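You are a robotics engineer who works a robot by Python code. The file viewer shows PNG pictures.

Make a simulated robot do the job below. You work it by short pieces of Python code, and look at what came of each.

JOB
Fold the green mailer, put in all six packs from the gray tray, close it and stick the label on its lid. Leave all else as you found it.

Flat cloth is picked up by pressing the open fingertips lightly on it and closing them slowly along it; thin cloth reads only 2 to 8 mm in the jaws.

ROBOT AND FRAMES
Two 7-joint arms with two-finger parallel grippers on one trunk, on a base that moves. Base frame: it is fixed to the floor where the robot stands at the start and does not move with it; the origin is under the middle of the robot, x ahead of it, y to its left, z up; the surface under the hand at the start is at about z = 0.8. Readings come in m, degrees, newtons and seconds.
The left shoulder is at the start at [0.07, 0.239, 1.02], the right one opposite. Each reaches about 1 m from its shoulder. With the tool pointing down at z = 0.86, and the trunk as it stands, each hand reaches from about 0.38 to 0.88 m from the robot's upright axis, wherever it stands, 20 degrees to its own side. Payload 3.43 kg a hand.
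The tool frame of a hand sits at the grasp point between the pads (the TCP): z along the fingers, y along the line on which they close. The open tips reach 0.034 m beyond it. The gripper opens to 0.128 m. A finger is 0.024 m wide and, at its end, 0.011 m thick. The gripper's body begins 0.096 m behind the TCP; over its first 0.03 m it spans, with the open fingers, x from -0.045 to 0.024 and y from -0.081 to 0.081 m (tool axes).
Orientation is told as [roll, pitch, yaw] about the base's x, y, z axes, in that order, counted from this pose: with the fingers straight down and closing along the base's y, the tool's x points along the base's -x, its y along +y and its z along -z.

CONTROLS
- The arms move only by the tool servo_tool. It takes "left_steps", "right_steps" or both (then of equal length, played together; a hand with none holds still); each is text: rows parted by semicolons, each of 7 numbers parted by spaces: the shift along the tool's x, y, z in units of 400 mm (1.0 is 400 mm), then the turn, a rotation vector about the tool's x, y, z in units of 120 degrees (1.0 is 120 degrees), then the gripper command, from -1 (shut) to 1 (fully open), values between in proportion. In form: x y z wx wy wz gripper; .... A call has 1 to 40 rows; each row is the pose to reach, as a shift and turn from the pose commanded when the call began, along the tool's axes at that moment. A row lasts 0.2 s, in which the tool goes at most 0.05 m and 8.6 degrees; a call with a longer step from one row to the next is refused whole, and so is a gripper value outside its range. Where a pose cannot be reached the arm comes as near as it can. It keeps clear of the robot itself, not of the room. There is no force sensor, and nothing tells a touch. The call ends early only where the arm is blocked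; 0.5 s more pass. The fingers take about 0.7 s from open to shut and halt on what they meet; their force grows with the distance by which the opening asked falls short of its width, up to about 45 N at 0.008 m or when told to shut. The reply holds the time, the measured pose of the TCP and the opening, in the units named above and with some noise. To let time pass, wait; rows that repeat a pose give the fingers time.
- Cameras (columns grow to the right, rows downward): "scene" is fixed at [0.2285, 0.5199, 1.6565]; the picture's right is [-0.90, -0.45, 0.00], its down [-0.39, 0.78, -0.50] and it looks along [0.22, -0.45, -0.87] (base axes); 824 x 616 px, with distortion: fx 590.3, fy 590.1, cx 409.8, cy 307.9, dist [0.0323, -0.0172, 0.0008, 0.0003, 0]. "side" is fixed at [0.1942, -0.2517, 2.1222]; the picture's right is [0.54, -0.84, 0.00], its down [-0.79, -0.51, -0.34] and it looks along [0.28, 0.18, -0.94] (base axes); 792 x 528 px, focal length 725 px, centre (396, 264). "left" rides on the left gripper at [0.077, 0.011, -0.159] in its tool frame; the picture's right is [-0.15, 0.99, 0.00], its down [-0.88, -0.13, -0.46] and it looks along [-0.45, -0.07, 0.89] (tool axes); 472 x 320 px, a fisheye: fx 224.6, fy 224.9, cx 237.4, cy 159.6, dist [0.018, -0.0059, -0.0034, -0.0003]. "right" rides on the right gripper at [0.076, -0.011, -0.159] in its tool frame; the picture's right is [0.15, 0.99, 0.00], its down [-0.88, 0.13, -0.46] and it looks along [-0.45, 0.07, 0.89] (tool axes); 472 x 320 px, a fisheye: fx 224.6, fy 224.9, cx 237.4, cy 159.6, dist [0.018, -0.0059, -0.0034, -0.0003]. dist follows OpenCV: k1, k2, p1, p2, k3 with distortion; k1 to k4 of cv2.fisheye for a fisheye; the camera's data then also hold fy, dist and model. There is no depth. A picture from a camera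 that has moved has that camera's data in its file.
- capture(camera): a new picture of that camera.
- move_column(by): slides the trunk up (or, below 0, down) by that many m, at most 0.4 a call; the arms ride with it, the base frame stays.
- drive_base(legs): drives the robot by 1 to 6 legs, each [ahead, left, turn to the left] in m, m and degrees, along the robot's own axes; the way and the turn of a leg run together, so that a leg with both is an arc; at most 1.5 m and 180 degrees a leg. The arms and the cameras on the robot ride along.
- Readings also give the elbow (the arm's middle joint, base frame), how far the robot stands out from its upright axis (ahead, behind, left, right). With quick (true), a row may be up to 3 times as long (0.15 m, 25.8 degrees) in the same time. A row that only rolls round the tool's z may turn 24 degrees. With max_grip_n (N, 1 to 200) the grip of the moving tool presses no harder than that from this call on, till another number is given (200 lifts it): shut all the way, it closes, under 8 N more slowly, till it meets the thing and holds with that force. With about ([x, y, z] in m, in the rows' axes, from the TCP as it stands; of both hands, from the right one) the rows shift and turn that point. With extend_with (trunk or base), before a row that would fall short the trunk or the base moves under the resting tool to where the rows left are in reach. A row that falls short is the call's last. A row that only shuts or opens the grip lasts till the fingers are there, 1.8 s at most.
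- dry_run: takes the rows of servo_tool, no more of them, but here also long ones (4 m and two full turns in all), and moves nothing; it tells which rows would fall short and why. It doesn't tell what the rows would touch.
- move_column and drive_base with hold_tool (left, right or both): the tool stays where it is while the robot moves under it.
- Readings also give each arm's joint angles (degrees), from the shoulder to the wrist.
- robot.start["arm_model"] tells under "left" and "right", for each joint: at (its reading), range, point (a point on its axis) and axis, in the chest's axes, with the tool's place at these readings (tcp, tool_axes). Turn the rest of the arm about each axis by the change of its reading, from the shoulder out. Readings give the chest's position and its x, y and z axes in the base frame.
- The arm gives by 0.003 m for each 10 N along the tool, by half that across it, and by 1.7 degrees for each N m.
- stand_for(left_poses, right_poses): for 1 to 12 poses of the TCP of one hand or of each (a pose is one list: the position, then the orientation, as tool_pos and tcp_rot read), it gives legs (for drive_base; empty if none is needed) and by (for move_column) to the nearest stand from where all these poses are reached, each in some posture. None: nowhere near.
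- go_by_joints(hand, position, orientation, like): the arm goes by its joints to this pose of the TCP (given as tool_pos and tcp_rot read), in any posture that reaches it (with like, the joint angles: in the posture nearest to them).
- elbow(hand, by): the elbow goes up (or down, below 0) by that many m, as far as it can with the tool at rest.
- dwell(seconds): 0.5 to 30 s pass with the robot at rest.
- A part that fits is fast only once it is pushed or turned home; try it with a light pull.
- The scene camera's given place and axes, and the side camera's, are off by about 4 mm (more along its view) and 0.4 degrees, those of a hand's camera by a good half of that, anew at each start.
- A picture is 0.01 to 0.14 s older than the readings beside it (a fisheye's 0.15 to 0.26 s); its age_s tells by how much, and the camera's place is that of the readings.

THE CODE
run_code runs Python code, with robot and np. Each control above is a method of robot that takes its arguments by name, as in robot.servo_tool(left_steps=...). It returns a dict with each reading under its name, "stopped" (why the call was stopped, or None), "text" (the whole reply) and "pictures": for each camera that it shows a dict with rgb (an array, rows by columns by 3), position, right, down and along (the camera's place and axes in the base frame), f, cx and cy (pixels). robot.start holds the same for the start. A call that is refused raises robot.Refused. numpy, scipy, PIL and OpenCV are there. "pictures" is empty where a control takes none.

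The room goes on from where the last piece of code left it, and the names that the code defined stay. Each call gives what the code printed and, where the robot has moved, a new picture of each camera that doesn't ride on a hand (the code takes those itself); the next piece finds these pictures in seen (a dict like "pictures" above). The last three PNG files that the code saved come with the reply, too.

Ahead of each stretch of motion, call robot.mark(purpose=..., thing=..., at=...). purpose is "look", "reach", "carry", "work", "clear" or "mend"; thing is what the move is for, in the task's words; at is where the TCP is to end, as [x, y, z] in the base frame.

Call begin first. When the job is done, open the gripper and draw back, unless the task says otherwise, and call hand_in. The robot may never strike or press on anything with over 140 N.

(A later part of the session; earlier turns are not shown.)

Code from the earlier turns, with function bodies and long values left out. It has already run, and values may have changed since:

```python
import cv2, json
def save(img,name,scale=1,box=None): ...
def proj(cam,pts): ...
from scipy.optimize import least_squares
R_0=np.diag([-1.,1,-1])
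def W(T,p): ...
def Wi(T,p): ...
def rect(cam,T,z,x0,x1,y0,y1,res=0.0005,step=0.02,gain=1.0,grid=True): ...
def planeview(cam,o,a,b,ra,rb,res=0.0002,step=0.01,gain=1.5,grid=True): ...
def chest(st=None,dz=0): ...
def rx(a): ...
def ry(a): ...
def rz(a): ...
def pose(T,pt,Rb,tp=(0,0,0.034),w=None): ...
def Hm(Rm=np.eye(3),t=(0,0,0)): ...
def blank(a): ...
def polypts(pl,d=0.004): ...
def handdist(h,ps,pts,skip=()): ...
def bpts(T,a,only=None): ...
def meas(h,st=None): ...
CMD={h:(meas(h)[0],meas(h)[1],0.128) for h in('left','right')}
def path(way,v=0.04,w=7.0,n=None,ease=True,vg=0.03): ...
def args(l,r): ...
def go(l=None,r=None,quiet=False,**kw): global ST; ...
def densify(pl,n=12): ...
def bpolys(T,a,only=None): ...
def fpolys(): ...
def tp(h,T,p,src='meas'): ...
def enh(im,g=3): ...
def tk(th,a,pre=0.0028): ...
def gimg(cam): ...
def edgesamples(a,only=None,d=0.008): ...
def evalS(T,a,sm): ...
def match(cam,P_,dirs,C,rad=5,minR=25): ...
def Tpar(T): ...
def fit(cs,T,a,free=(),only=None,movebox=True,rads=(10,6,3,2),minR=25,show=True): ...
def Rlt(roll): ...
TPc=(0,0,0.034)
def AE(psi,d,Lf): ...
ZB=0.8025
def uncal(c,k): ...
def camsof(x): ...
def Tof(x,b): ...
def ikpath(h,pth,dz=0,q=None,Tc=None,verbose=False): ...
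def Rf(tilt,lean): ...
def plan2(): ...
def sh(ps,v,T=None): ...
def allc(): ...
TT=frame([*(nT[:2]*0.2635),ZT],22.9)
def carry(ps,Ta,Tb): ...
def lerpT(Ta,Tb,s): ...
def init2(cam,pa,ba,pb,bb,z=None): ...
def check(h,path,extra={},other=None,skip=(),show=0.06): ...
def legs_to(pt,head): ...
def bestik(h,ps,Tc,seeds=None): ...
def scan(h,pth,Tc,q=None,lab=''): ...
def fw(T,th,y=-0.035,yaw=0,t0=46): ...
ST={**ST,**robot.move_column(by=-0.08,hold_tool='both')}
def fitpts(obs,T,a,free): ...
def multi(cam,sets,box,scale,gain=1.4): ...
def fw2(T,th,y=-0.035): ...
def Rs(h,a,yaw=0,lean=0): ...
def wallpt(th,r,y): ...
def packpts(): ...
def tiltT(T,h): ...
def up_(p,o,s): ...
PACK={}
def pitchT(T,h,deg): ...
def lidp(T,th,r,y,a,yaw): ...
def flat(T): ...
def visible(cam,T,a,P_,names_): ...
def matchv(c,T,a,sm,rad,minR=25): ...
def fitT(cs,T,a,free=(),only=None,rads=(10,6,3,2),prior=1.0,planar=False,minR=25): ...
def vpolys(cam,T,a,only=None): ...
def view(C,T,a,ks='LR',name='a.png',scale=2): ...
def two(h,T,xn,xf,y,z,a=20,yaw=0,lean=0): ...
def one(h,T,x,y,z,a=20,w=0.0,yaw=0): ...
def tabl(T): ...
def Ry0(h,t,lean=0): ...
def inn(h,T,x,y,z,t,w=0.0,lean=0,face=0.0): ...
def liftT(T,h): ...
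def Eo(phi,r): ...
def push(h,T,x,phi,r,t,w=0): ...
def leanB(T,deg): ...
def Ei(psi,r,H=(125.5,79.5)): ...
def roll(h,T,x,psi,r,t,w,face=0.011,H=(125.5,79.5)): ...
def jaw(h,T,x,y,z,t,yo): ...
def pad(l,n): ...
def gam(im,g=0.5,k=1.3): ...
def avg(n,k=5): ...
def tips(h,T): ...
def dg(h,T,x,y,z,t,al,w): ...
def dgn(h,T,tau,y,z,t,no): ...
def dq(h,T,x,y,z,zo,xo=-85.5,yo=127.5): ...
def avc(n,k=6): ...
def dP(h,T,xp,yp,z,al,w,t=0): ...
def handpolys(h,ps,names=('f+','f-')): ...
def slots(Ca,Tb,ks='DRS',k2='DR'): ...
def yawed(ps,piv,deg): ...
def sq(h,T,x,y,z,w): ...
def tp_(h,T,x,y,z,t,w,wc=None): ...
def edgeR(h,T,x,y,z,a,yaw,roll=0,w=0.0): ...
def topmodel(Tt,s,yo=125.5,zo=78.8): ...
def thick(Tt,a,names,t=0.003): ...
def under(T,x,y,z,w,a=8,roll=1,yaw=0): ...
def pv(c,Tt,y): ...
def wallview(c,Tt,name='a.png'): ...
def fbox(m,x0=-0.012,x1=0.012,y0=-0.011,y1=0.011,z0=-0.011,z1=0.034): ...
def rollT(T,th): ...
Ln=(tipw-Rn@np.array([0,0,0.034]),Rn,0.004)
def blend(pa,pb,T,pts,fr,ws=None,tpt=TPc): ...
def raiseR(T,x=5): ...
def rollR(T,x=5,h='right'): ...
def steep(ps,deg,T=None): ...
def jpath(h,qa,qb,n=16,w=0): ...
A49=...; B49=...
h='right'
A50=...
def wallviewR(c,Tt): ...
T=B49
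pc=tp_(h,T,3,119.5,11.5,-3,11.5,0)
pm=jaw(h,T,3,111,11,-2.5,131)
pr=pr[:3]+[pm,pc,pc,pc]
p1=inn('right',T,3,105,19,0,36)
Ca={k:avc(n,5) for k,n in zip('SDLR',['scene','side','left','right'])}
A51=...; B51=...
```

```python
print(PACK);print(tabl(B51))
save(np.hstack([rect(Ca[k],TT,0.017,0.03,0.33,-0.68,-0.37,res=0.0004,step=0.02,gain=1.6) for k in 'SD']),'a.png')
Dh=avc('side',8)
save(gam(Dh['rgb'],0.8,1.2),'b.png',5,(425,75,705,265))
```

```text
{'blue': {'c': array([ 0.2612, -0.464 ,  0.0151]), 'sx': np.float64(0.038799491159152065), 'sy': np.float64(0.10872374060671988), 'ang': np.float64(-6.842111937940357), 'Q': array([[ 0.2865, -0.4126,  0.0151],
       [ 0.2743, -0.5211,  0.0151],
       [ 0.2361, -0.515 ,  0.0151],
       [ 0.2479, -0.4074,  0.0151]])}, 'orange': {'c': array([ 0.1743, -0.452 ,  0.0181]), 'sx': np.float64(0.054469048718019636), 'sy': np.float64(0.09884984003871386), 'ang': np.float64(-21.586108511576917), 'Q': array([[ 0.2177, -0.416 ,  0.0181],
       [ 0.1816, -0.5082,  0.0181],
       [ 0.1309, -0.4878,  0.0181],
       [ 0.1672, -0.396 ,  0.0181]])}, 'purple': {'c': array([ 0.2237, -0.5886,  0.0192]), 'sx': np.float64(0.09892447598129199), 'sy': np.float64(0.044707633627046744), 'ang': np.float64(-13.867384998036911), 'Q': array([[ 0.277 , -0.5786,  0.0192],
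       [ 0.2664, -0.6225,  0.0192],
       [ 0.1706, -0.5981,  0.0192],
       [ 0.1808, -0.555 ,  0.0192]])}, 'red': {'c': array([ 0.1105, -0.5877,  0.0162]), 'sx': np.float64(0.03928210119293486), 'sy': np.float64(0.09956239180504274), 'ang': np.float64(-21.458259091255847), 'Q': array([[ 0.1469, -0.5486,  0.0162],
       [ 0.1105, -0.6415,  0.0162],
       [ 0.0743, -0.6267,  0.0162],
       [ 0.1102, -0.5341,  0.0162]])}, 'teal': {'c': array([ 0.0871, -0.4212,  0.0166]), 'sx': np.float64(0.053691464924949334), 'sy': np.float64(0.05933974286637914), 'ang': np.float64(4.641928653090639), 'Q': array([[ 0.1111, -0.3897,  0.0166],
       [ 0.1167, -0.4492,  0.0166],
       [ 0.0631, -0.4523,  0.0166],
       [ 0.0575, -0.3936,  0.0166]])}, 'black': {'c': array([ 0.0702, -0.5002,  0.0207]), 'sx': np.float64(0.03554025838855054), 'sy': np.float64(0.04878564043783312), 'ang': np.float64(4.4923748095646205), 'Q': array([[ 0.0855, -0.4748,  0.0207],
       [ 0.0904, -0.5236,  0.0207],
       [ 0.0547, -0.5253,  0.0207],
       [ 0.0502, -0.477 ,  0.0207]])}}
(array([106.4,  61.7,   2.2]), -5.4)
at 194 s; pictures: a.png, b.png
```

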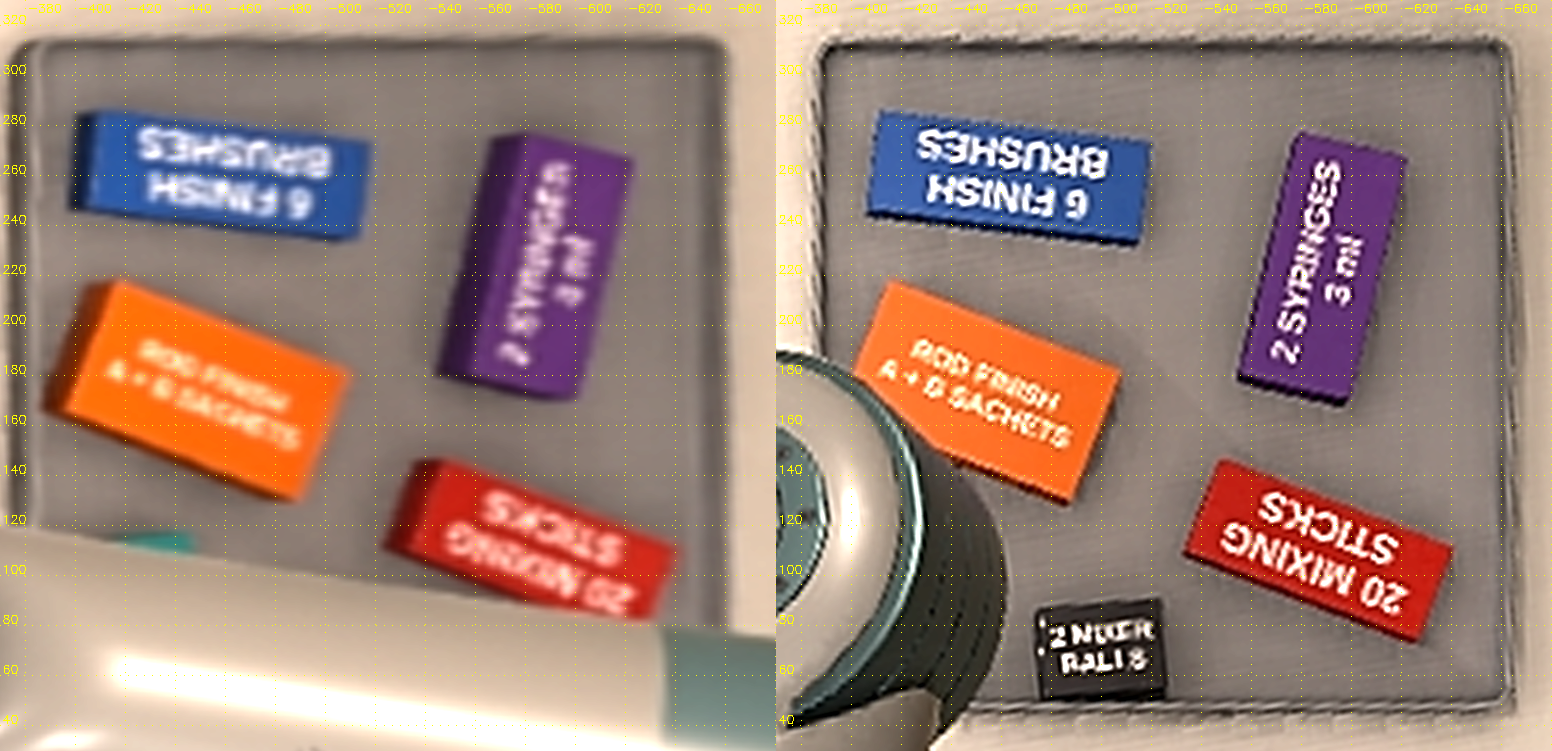

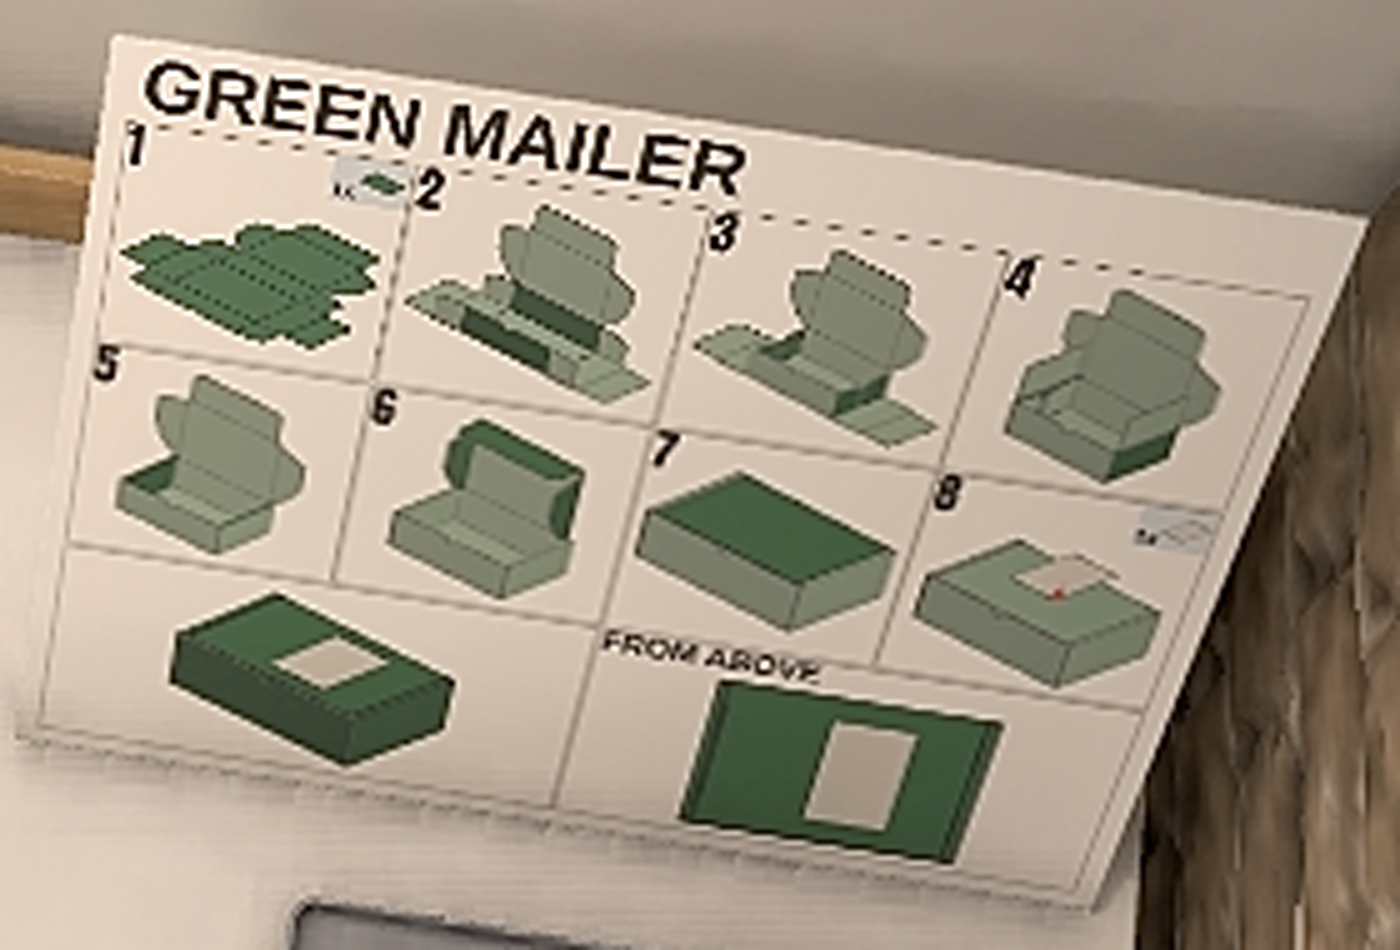

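```python
def vert(T,x,y,z,yaw,w,tx=0,ty=0): return pose(T,(x/1000,y/1000,z/1000),ry(-tx)@rx(ty)@rz(yaw)@R_0,TPc,w/1000)
Bn=TT@Hm(rz(-2),(0.128,-0.022,0));Bn[2,3]=ZB
q0=np.array(ST['right_joint angles'])
GY={'orange':-111.6,'purple':-13.9,'blue':-96.8,'red':-111.5,'teal':-85.4,'black':4.5}
for n_,yw in GY.items():
    c=PACK[n_]['c']*1000
    scan('right',[vert(TT,c[0],c[1],z,yw,60) for z in (100,6)],chest(),q0,n_)
for y in (-65,0,65): scan('right',[vert(Bn,15,y,z,0,60) for z in (110,4)],chest(),q0,'place %d'%y)
def flapT(T,h,fold,al=90,back=90):
    "frame on a lid flap: x along the lid (u), y along the flap (v, outwards when flat), z its inner normal"
    s=1 if h=='left' else -1
    Tb=Hm(ry(-back),(0.082,0,-0.0007));Tl=Tb@Hm(ry(-(180-al-back)),(0.079,0,0))
    return T@Tl@Hm(rx(s*fold),(0,s*0.1155,0))
def flapP(T,h,fold,al,u,v,w,beta=0,flip=False,back=90):
    s=1 if h=='left' else -1;F=flapT(T,h,fold,al,back);b=np.radians(beta)
    z=np.array([-np.cos(b),s*np.sin(b),0]);x=np.array([np.sin(b),s*np.cos(b),0])*(-1 if flip else 1);y=np.cross(z,x)
    return pose(F,(u/1000,s*v/1000,0),np.stack([x,y,z],1),TPc,w/1000)
for h_,fl in (('left',False),('right',True),('right',False)):
    q=np.array(ST[h_+'_joint angles'])
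    for fold,al in ((0,90),(50,90),(100,90),(92,70),(92,50),(92,35)):
        ps=flapP(Bn,h_,fold,al,112,40,0,0,fl);q,er=bestik(h_,ps,chest(),q);print(h_,fl,fold,al,np.round(q).astype(int),round(er,1),np.round(Wi(Bn,ps[0]+ps[1]@np.array(TPc))*1000))
```

```text
orange r err 0.0 [ 79  76  49  61  70  32 131] q [ 79  53 -93  80 -94  77 -41] elb zmin 0.35 |y|max 0.58
purple r err 0.0 [81 71 52 45 75 30  5] q [  78   48  -91   47  -89   78 -167] elb zmin 0.35 |y|max 0.56
blue r err 0.0 [ 80  63  49  50  74  31 102] q [ 80  40 -93  52 -90  78 -70] elb zmin 0.35 |y|max 0.52
red r err 0.0 [ 78  79  48  61  70  32 117] q [ 74  66 -88  79 -94  77 -55] elb zmin 0.35 |y|max 0.64
teal r err 0.0 [ 76  84  46  40  65  33 119] q [ 77  61 -92 101 -99  78 -53] elb zmin 0.35 |y|max 0.62
black r err 0.0 [82 77 53 43 67 30 19] q [  76   68  -92   98  -97   76 -153] elb zmin 0.36 |y|max 0.65
place -65 r err 0.0 [75 44 45 51 69 35 63] q [  84   21 -102   89  -95   76 -109] elb zmin 0.36 |y|max 0.39
place 0 r err 0.0 [75 36 45 57 70 35 66] q [  84   13 -102   83  -94   76 -106] elb zmin 0.36 |y|max 0.33
place 65 r err 0.0 [76 28 46 65 70 35 66] q [  83    5 -101   76  -94   77 -106] elb zmin 0.35 |y|max 0.27
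left False 0 90 [100  25 -99  78 100 -87 -40] 0.0 [ 82. 155. 190.]
left False 50 90 [ 101   26 -100   85  100  -86   16] 0.0 [ 51. 141. 190.]
left False 100 90 [ 101   23 -100   86  101  -86   69] 0.0 [ 43. 109. 190.]
left False 92 70 [ 99  32 -99 114  75 -80  84] 0.0 [  6. 114. 170.]
left False 92 50 [  92   33 -104  132   43  -87  105] 0.0 [-21. 114. 138.]
left False 92 35 [  81   32 -109  138   14  -98  110] 0.0 [-33. 114. 110.]
right True 0 90 [ 103   28 -104   82  -78   84  -36] 0.0 [  82. -156.  190.]
right True 50 90 [ 104   29 -104   89  -78   84   20] 0.0 [  51. -141.  190.]
right True 100 90 [ 104   25 -104   89  -77   83   73] 0.0 [  43. -109.  190.]
right True 92 70 [ 102   32 -103  116 -104   78   90] 0.0 [   6. -114.  170.]
right True 92 50 [  99   30 -113  134 -135   85  115] 0.0 [ -21. -114.  138.]
right True 92 35 [  87   28 -117  139 -162  101  122] 0.0 [ -33. -114.  110.]
right False 0 90 [ 128   16 -146  113  -91   38 -171] 45.0 [  82. -156.  190.]
right False 50 90 [ 113   25 -119   89  -68   73 -163] 0.0 [  51. -141.  190.]
right False 100 90 [ 103   25 -103   89  -78   83 -106] 0.0 [  43. -109.  190.]
right False 92 70 [ 105   32 -106  116 -103   76  -89] 0.0 [   6. -114.  170.]
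right False 92 50 [  99   31 -112  134 -135   86  -65] 0.0 [ -21. -114.  138.]
right False 92 35 [  94   24 -125  139 -159   99  -51] 0.0 [ -33. -114.  110.]
at 194 s; pictures: none, as the robot has not moved
```

```python
Bn=TT@Hm(rz(0),(0.160,-0.025,0));Bn[2,3]=ZB
def checkT(h,pth,Ts,a,only=None,other=None,show=0.03,skip=()):
    r={}
    for i,(ps,T_) in enumerate(zip(pth,Ts)):
        for n_,pts in bpts(T_,a,only).items():
            v=handdist(h,ps,pts,skip)
            if n_ not in r or v[0]<r[n_][0]: r[n_]=(v[0],v[1],i)
    print(h,'box',{k:v for k,v in r.items() if v[0]<show})
c=PACK['orange']['c']*1000
ho=vert(TT,c[0],c[1],85,-111.6,80)
wR=[CMD['right'],vert(B51,3,-123,70,0,36),vert(B51,0,-135,108,-2,38),vert(TT,112,-200,125,-35,52),vert(TT,150,-360,118,-85,72),ho]
pr=path(wR,v=0.045,w=8);n=len(pr);print(n)
Lq=sh(Ln,(0,0,0.002),B51);Lq=(Lq[0],Lq[1],0.004)
m=meas('left');print(tp('left',B51,TPc),np.round(Wi(B51,Lq[0]+Lq[1]@np.array(TPc))*1000,1))
ss=np.r_[np.zeros(4),0.5-0.5*np.cos(np.linspace(0,np.pi,8)[1:])];Ts=[lerpT(B51,Bn,s) for s in ss]
pl=[CMD['left']]*3+[carry(Lq,B51,T_) for T_ in Ts[3:]]
Lo=inn('left',Bn,0,106,17,0,34);pl=pl+[(pl[-1][0],pl[-1][1],0.018),Lo]
Ts=pad(Ts,n);pl=pad(pl,n)
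check('right',pr,other=pl);checkT('right',pr,Ts,A51);check('left',pl)
print(robot.dry_run(**args(pl,pr))['text'])
```

```text
17
[ -0.1 123.9  15.7] [  0.9 123.1  15.8]
right {'table': (0.0446, '', 0)}
right box {'lid': (0.0229, 'body', 3), 'tuck': (0.0216, 'body', 3), 'feR': (0.0162, 'f-', 0), 'beR': (0.0162, 'f-', 0), 'flR': (0.0268, 'body', 3), 'oR': (0.0142, 'f-', 0), 'sR': (0.013, 'f+', 1), 'iR': (0.013, 'f+', 1)}
left {'table': (0.0155, '', 0)}
every row is in reach
at 194 s; pictures: scene, side
```

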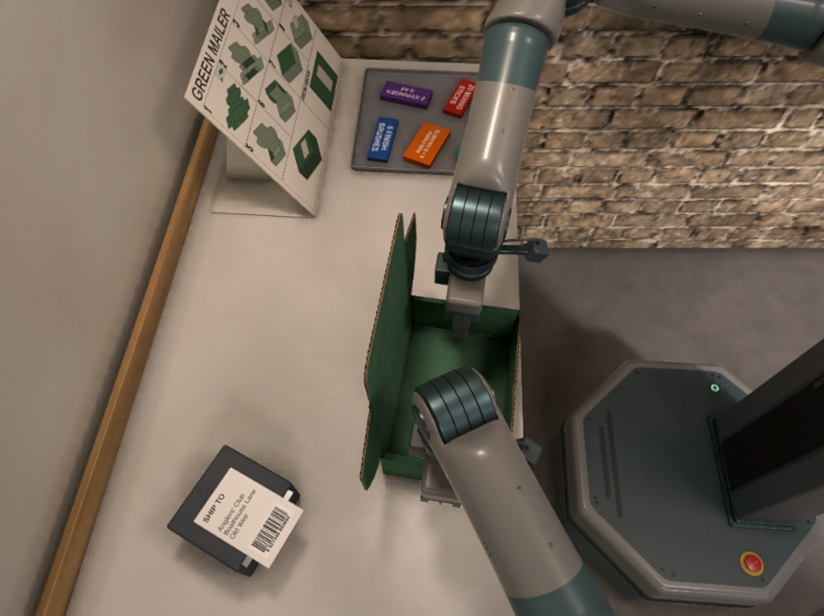

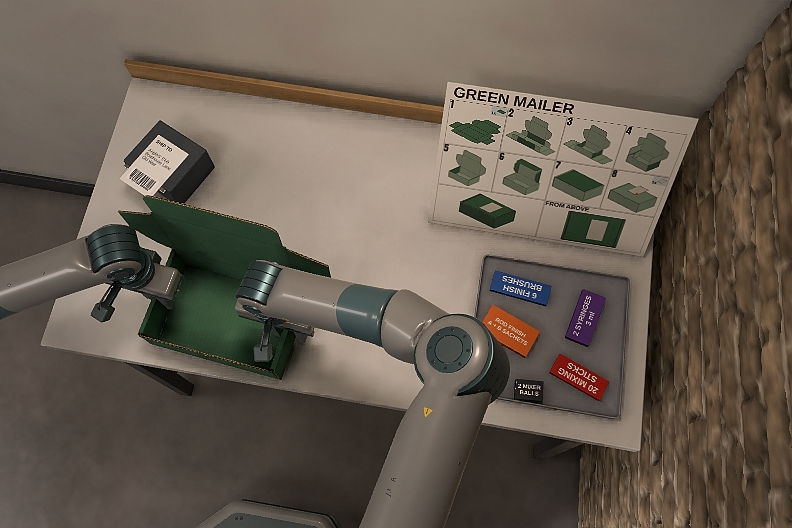

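```python
robot.mark(purpose='reach',thing='orange pack in the gray tray (left hand slides the mailer in from the edge)',at=[float(v) for v in pr[-1][0]])
go(pl,pr)
Ca={k:avc(n,5) for k,n in zip('SDLR',['scene','side','left','right'])}
B52,A52=fitT([Ca[k] for k in 'SDL'],Bn,A51,free=('front','back'),planar=True,rads=(8,4,3,2));B52[2,3]=ZB;print(tabl(B52));tips('left',B52)
view(Ca,B52,A52,'L','b.png')
slots(Ca,B52,'DL','SDL')
save(np.hstack([multi(Ca['R'],[[W(TT,P['Q']) for P in PACK.values()]],(0,0,472,320),2),cv2.resize(rect(Ca['R'],TT,0.017,0.03,0.33,-0.68,-0.37,res=0.0004,step=0.02,gain=1.6),(661,640))]),'c.png')
```

```text
left pos [0.3539 0.2539 0.8529] err mm(box) [ 1.3 -0.3 -0.6] rot err [-0.01  0.1  -0.2 ] w 0.0338 q [ 69.  25. -76.  89.  71. -94.  60.] elb [0.0633, 0.4331, 1.0782]
right pos [ 0.5814 -0.2467  0.9217] err mm(box) [1.7 0.1 2.4] rot err [-0.25 -0.13  0.  ] w 0.0795 q [ 104.   51. -122.   84.  -79.   70.  -40.] elb [0.3477, -0.4732, 1.267]
t 199.3 chest [-0.1897, -0.1013, 1.2106]
fitT [-5.4  5.6  2.2  0.4  1.9 -0.4] {'front': 89.4, 'back': 89.7} [166, 212, 196] 0.55
(array([154.6, -19.4,   2.2]), -0.4)
inner pad tip [  6.  100.2  16.4] outer [  5.9 134.   16.4]
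at 199 s; pictures: scene, side, b.png, a.png, c.png
```

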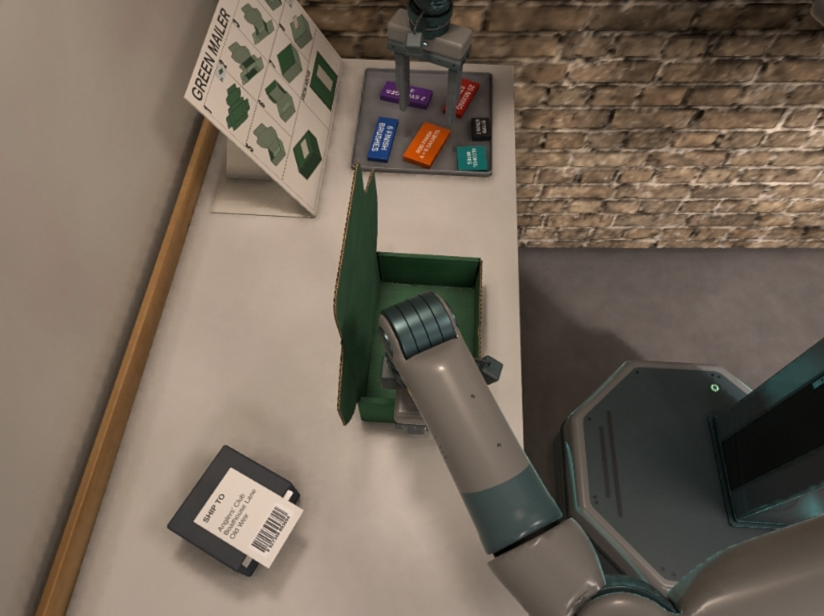

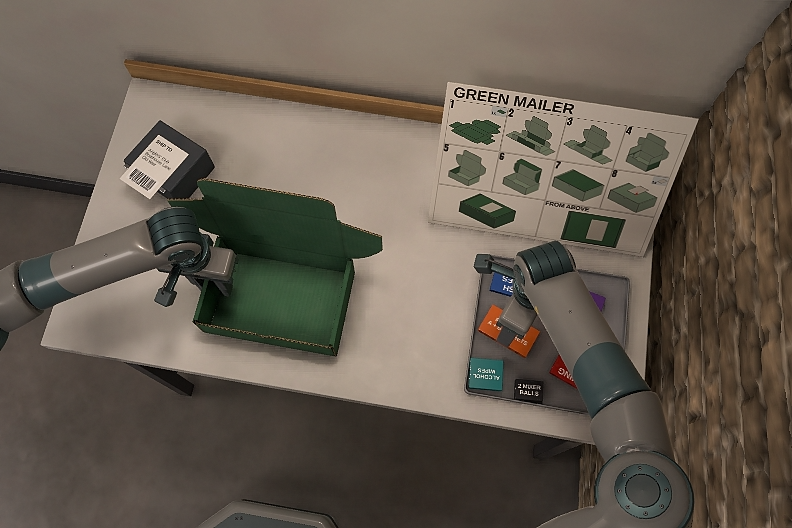

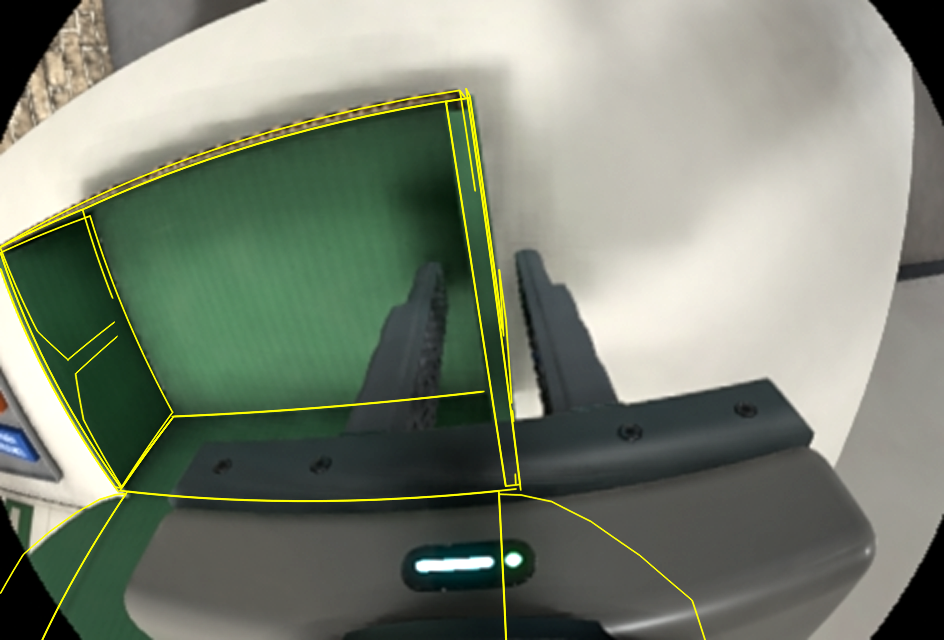

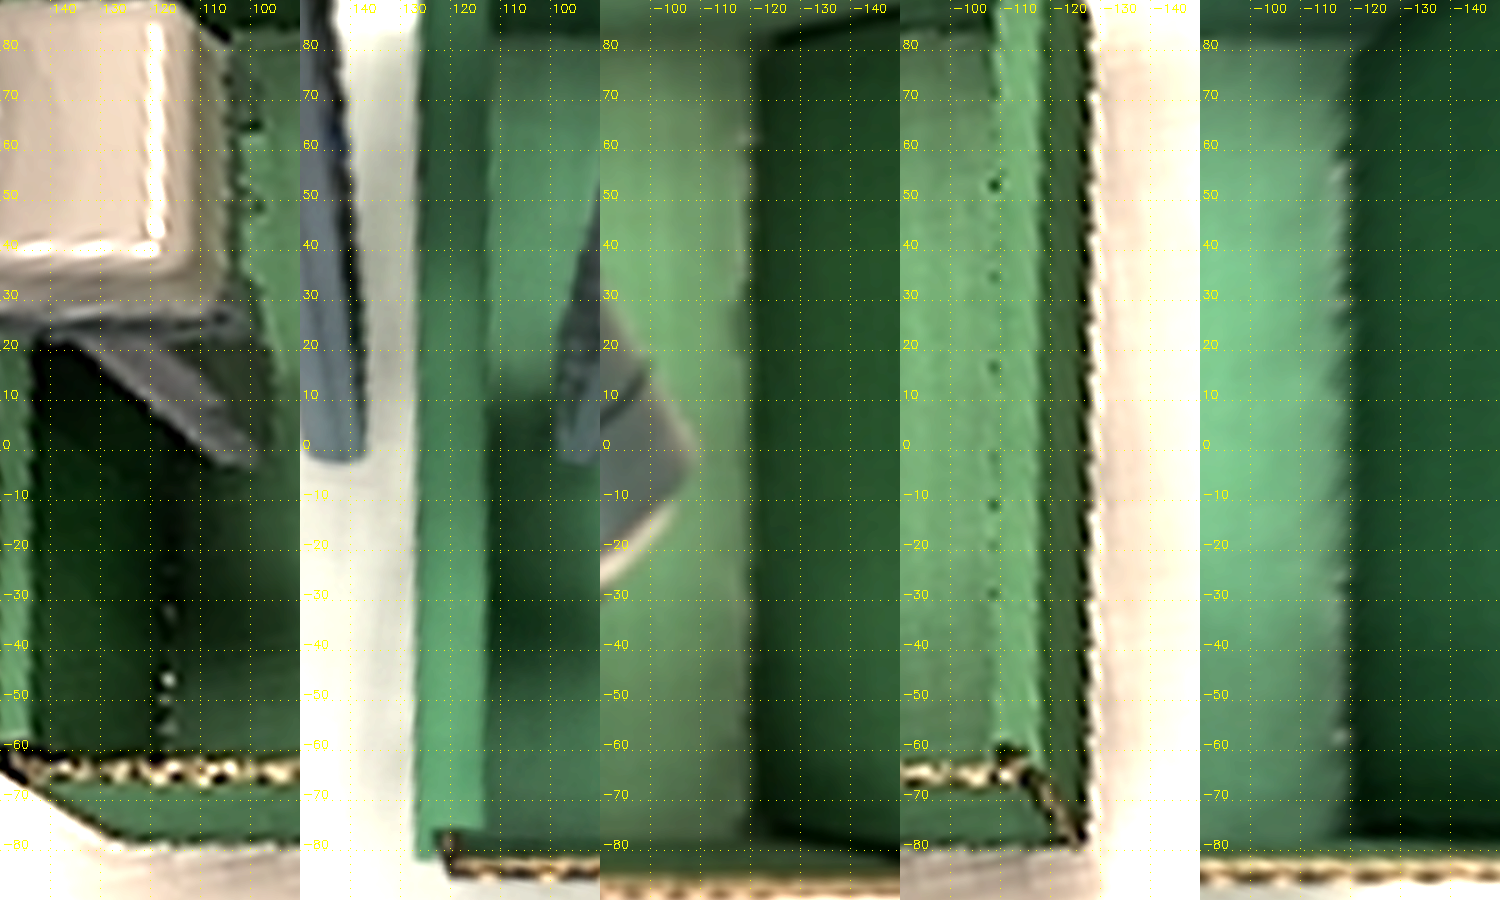

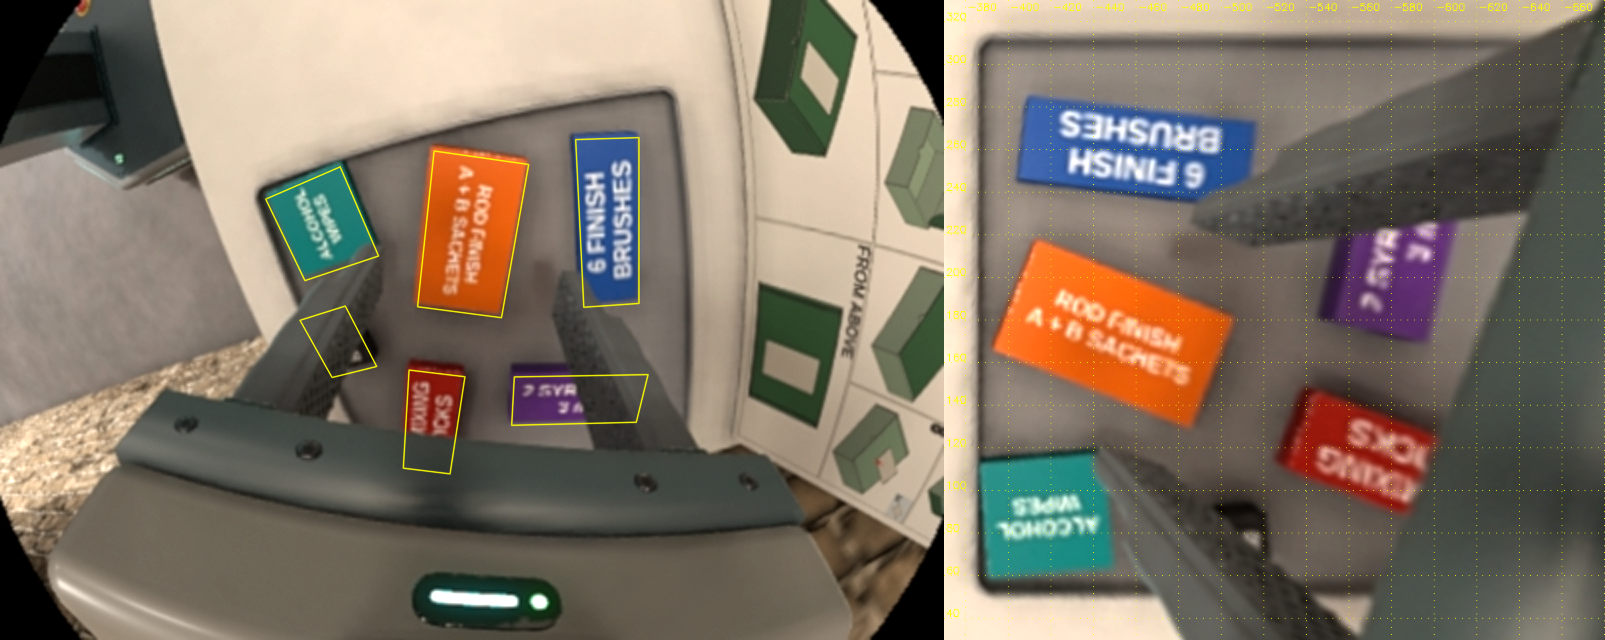

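```python
Bx,Ax=fitT([Ca[k] for k in 'SDL'],B52,A52,free=('front','back','lid'),rads=(4,3,2))
print(np.round(Wi(TT,W(Bx,blank(Ax)['base']))*1000,1))
save(np.hstack([multi(Ca['S'],[vpolys(Ca['S'],Bx,Ax)],(320,150,510,440),3),multi(Ca['D'],[vpolys(Ca['D'],Bx,Ax)],(150,120,410,410),3)]),'a.png')
view(Ca,Bx,Ax,'L','b.png')
```

```text
fitT [-0.2  1.3  3.7  0.8  2.3 -0. ] {'front': 89.1, 'back': 89.6, 'lid': 0.8} [174, 197, 200] 0.43
[[  72.4 -143.     7.4]
 [ 235.3 -144.2    0.8]
 [ 237.2  106.8    4.3]
 [  74.4  107.9   11. ]]
at 199 s; pictures: a.png, b.png
```

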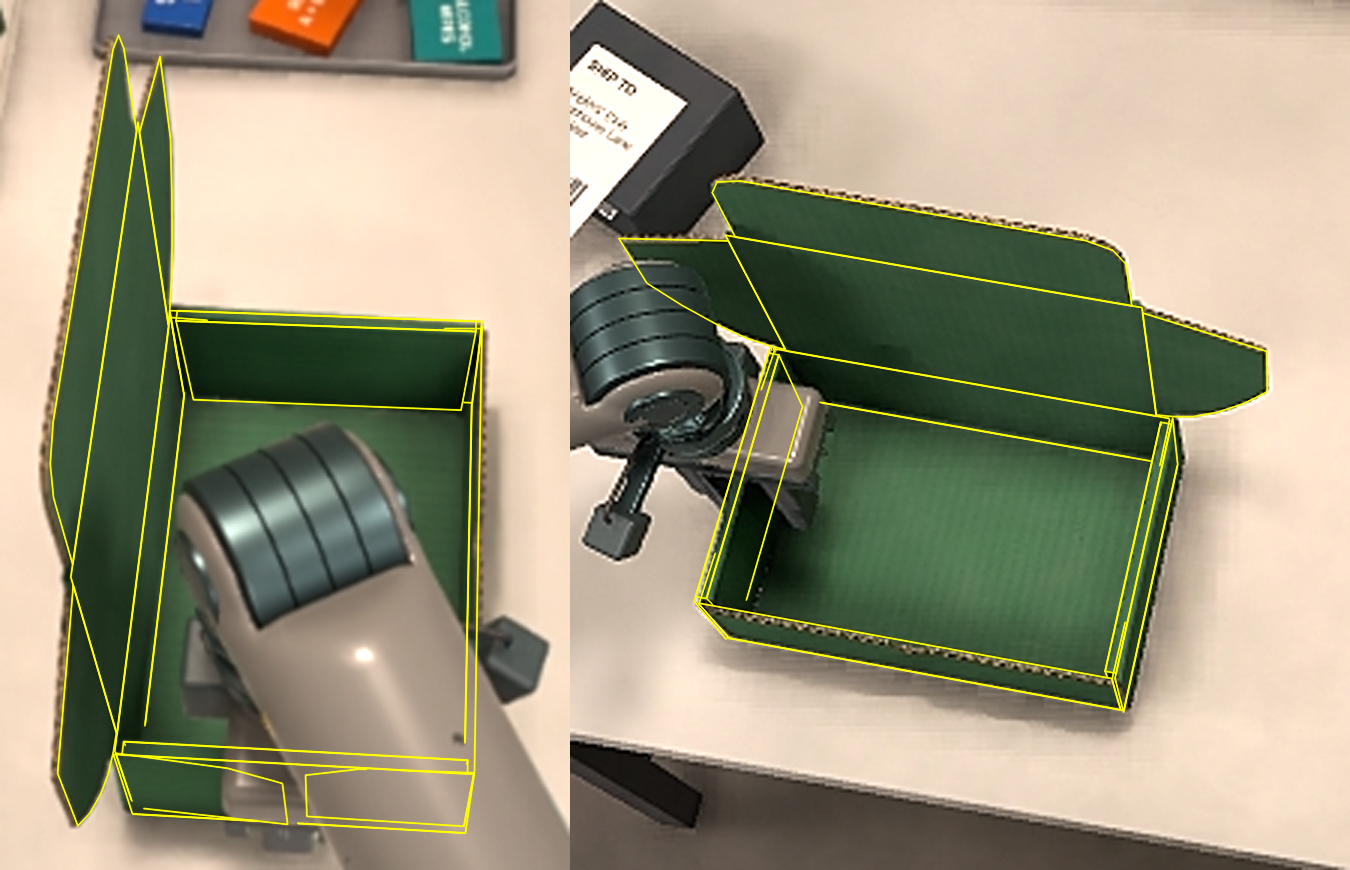

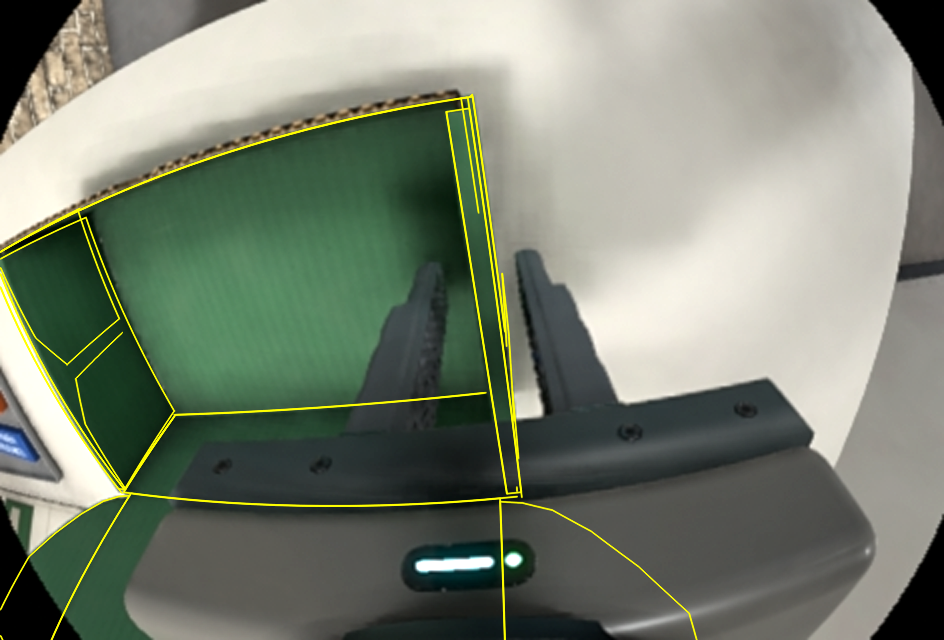

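```python
Cn={k:avc(n,4) for k,n in zip('SDL',['scene','side','left'])}
print([np.abs(Cn[k]['rgb'].astype(float)-Ca[k]['rgb']).mean().round(2) for k in 'SDL'])
T=B52
im=[planeview(Cn[k],W(T,np.array([0,-0.118,0])),-T[:3,0],T[:3,2],(-0.1,0.1),(-0.015,0.1),res=0.00025,step=0.01,gain=2.0) for k in 'LS']
im2=[planeview(Cn['D'],W(T,np.array([0,y_,0])),-T[:3,0],T[:3,2],(-0.1,0.1),(-0.015,0.1),res=0.00025,step=0.01,gain=2.0) for y_ in (-0.127,0.118)]
save(np.vstack([np.hstack(im),np.hstack(im2)]),'a.png')
```

```text
[np.float64(0.41), np.float64(0.4), np.float64(2.05)]
at 199 s; pictures: a.png
```

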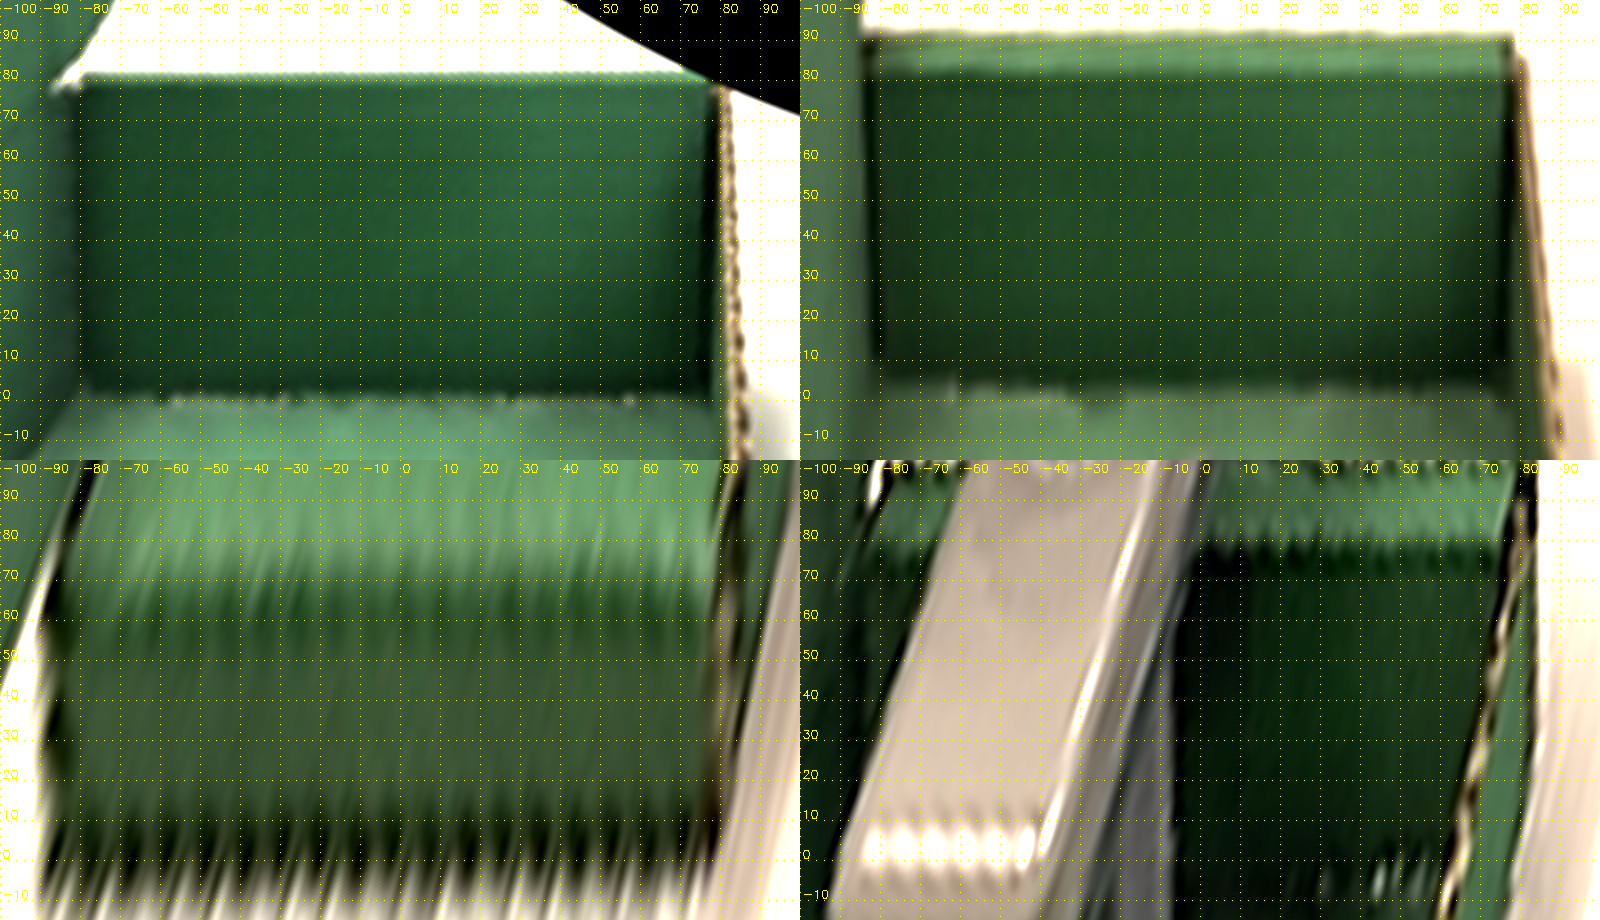

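```python
def fitP(cs,T,a,free=(),only=None,rads=(6,4,3,2),minR=25):
    a=dict(a);sm=edgesamples(a,only);x=np.r_[np.zeros(3),[a.get(k,0.) for k in free]];x00=x.copy()
    def un(x): return T@Hm(rz(x[2]),(x[0]/1000,x[1]/1000,0)),{**a,**dict(zip(free,x[3:]))}
    def low(T): return T@Hm(np.eye(3),(0,0,-0.001))
    for rad in rads:
        T_,a_=un(x);ms=[matchv(c,low(T_),a_,sm,rad,minR) for c in cs]
        def f(x):
            T_,a_=un(x);Pq=evalS(low(T_),a_,sm)[0];return np.concatenate([((proj(c,Pq[m[0]])-m[1])*m[2]).sum(1) for c,m in zip(cs,ms) if len(m[0])]+[(x-x00)*0.06])
        s=least_squares(f,x,loss='cauchy',f_scale=max(rad/3,0.6));x=s.x
    T2,a2=un(x);print('fitP',np.round(x[:3],1),{k:round(float(a2[k]),1) for k in free},[len(m[0]) for m in ms],round(float(np.median(np.abs(s.fun))),2),tabl(T2));return T2,a2
B52,A52=fitP([Cn[k] for k in 'SDL'],B52,A52,free=('front','back','lid'))
view(Cn,B52,A52,'L','b.png')
# packs: corners in the right hand's picture against the earlier model
def segmask(c,name):
    im=cv2.GaussianBlur(c['rgb'],(0,0),0.6).astype(float);r,g,b=im[...,0],im[...,1],im[...,2]
    return {'orange':(r-b)/150,'blue':(b-r)/70,'teal':(g-r)/60,'red':(r-g)/110,'purple':(b-g)/45}[name]
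v=rect(Ca['R'],TT,0.017,0.03,0.33,-0.68,-0.37,res=0.00025,step=0.01,gain=1.8,grid=False)
for P in PACK.values():
    uv=np.stack([(-0.37-P['Q'][:,1])/0.00025,(0.33-P['Q'][:,0])/0.00025],1);cv2.polylines(v,[np.round(uv).astype(np.int32)],True,(255,255,0),1,cv2.LINE_AA)
save(v,'a.png');print(np.round(Wi(TT,np.array(Ca['R']['position']))*1000))
```

```text
fitP [ 0.9 -1.7 -0.2] {'front': 90.5, 'back': 88.2, 'lid': -0.2} [173, 225, 143] 0.57 (array([155.5, -21.1,   2.2]), -0.5)
[ 195. -376.  277.]
at 199 s; pictures: b.png, a.png
```

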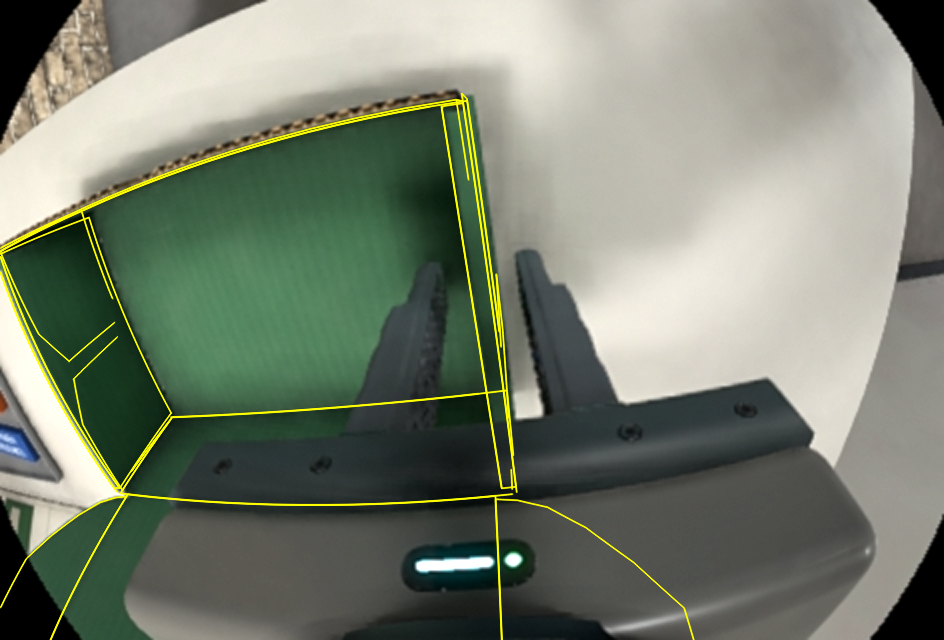

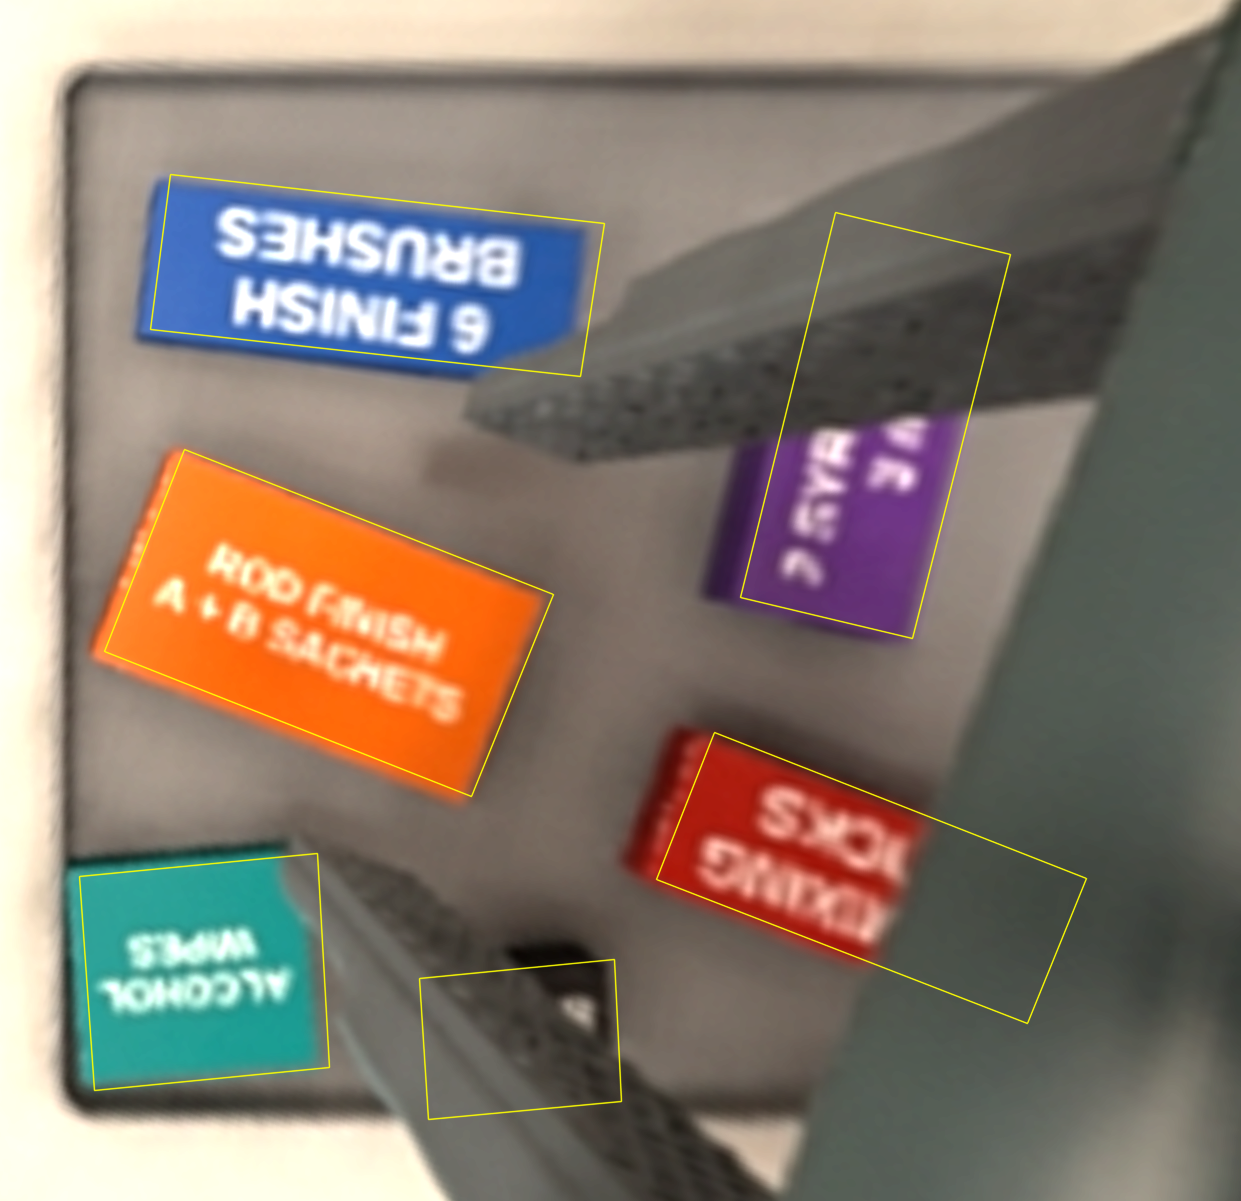

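```python
def packpts(n_):
    Q=PACK[n_]['Q'];return W(TT,np.vstack([polypts(Q),polypts(Q*[1,1,0.4])]))
OFF=np.array([-1.0,2.0]);RE=np.array([1.7,0.1])
def pk(n_,z,w,yaw=None,d=(0,0)):
    c=PACK[n_]['c'][:2]*1000+OFF-RE+np.array(d);return vert(TT,c[0],c[1],z,GY[n_] if yaw is None else yaw,w)
g=pk('orange',5,74)
pr=path([CMD['right'],pk('orange',40,76),g],v=0.03);gc=(g[0],g[1],0.047);pr+=[gc,gc]
Lw=flapP(B52,'left',0,91.8,122,135,30,0,False,88.2)
pl=path([CMD['left'],inn('left',B52,4,106,60,0,34),inn('left',B52,2,110,105,0,34),vert(B52,20,190,150,-35,32),vert(B52,60,245,190,-72,30),Lw],v=0.045,w=8)
print(len(pr),len(pl))
check('right',pr[:-2],{k:packpts(k) for k in PACK},show=0.03);check('left',pl,bpts(B52,A52),show=0.03)
print(robot.dry_run(**args(pl,pr))['text'])
```

```text
6 15
right {'table': (0.005, '', 3), 'tray': (-0.0045, 'f+', 3), 'blue': (0.0215, 'f+', 2), 'orange': (0.0065, 'f+', 3), 'teal': (0.0062, 'f-', 2)}
left {'feL': (0.0148, 'f+', 0), 'beL': (0.0104, 'f+', 0), 'oL': (0.0128, 'f+', 0), 'sL': (0.012, 'f-', 1), 'iL': (0.012, 'f-', 1)}
every row is in reach
at 199 s; pictures: scene, side
```

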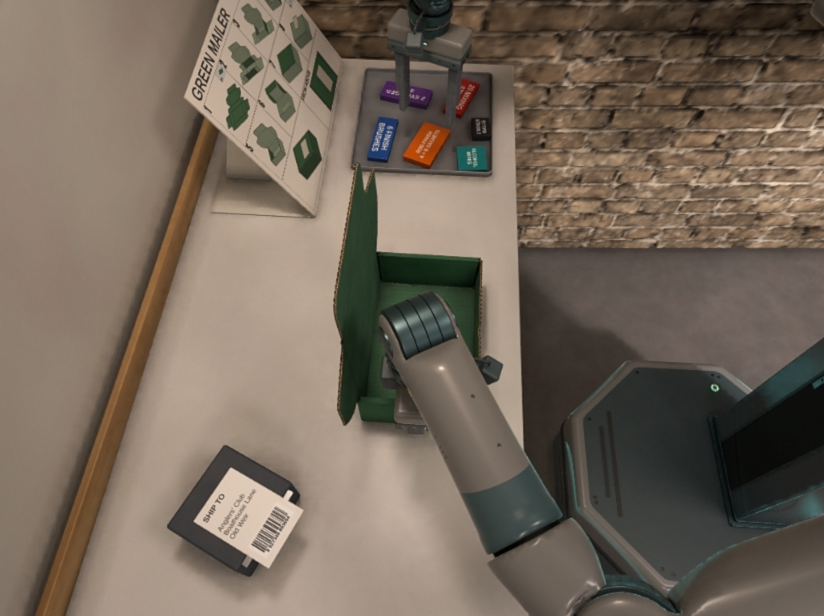

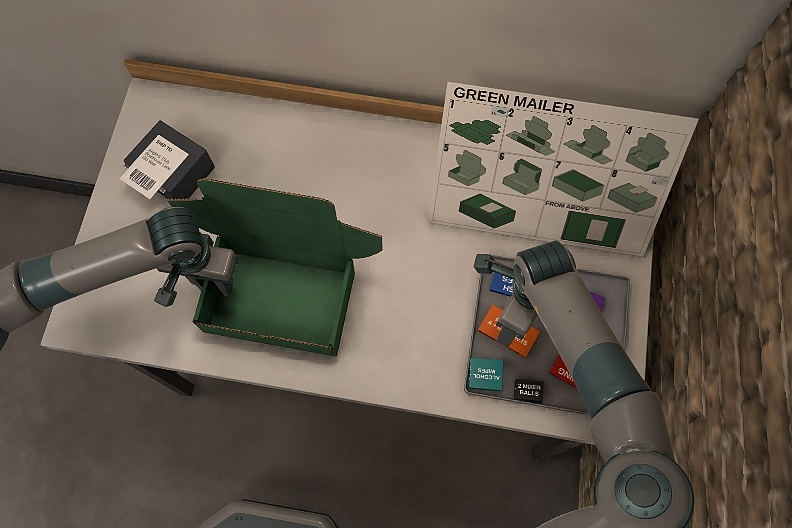

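```python
g=pk('orange',5,71)
pr=path([CMD['right'],pk('orange',40,73),g],v=0.03);gc=(g[0],g[1],0.046);pr+=[gc,gc]
k=len(pr);pl1,pl2=pl[:k],pl[k:]
robot.mark(purpose='reach',thing='orange pack',at=[float(v) for v in g[0]])
go(pl1,pr,max_grip_n=20);print(tp('right',TT,TPc))
Cr=avc('right',3);save(gam(Cr['rgb'],0.8,1.2),'a.png',2)
```

```text
left pos [0.3406 0.3103 0.9779] err mm(box) [-0.5  1.3 -0.5] rot err [ 0.04  0.09 -0.05] w 0.0329 q [  79.   31.  -71.   92.   80. -103.   32.] elb [0.0478, 0.4709, 1.1501]
right pos [ 0.5779 -0.2459  0.8414] err mm(box) [1.5 0.3 2.1] rot err [-0.13 -0.06  0.  ] w 0.055 q [  96.   50. -122.   81.  -82.   63.  -40.] elb [0.3592, -0.4632, 1.2295]
t 201.7 chest [-0.1898, -0.1011, 1.2107]
[ 173.2 -450.     7.1]
at 202 s; pictures: scene, side, a.png
```

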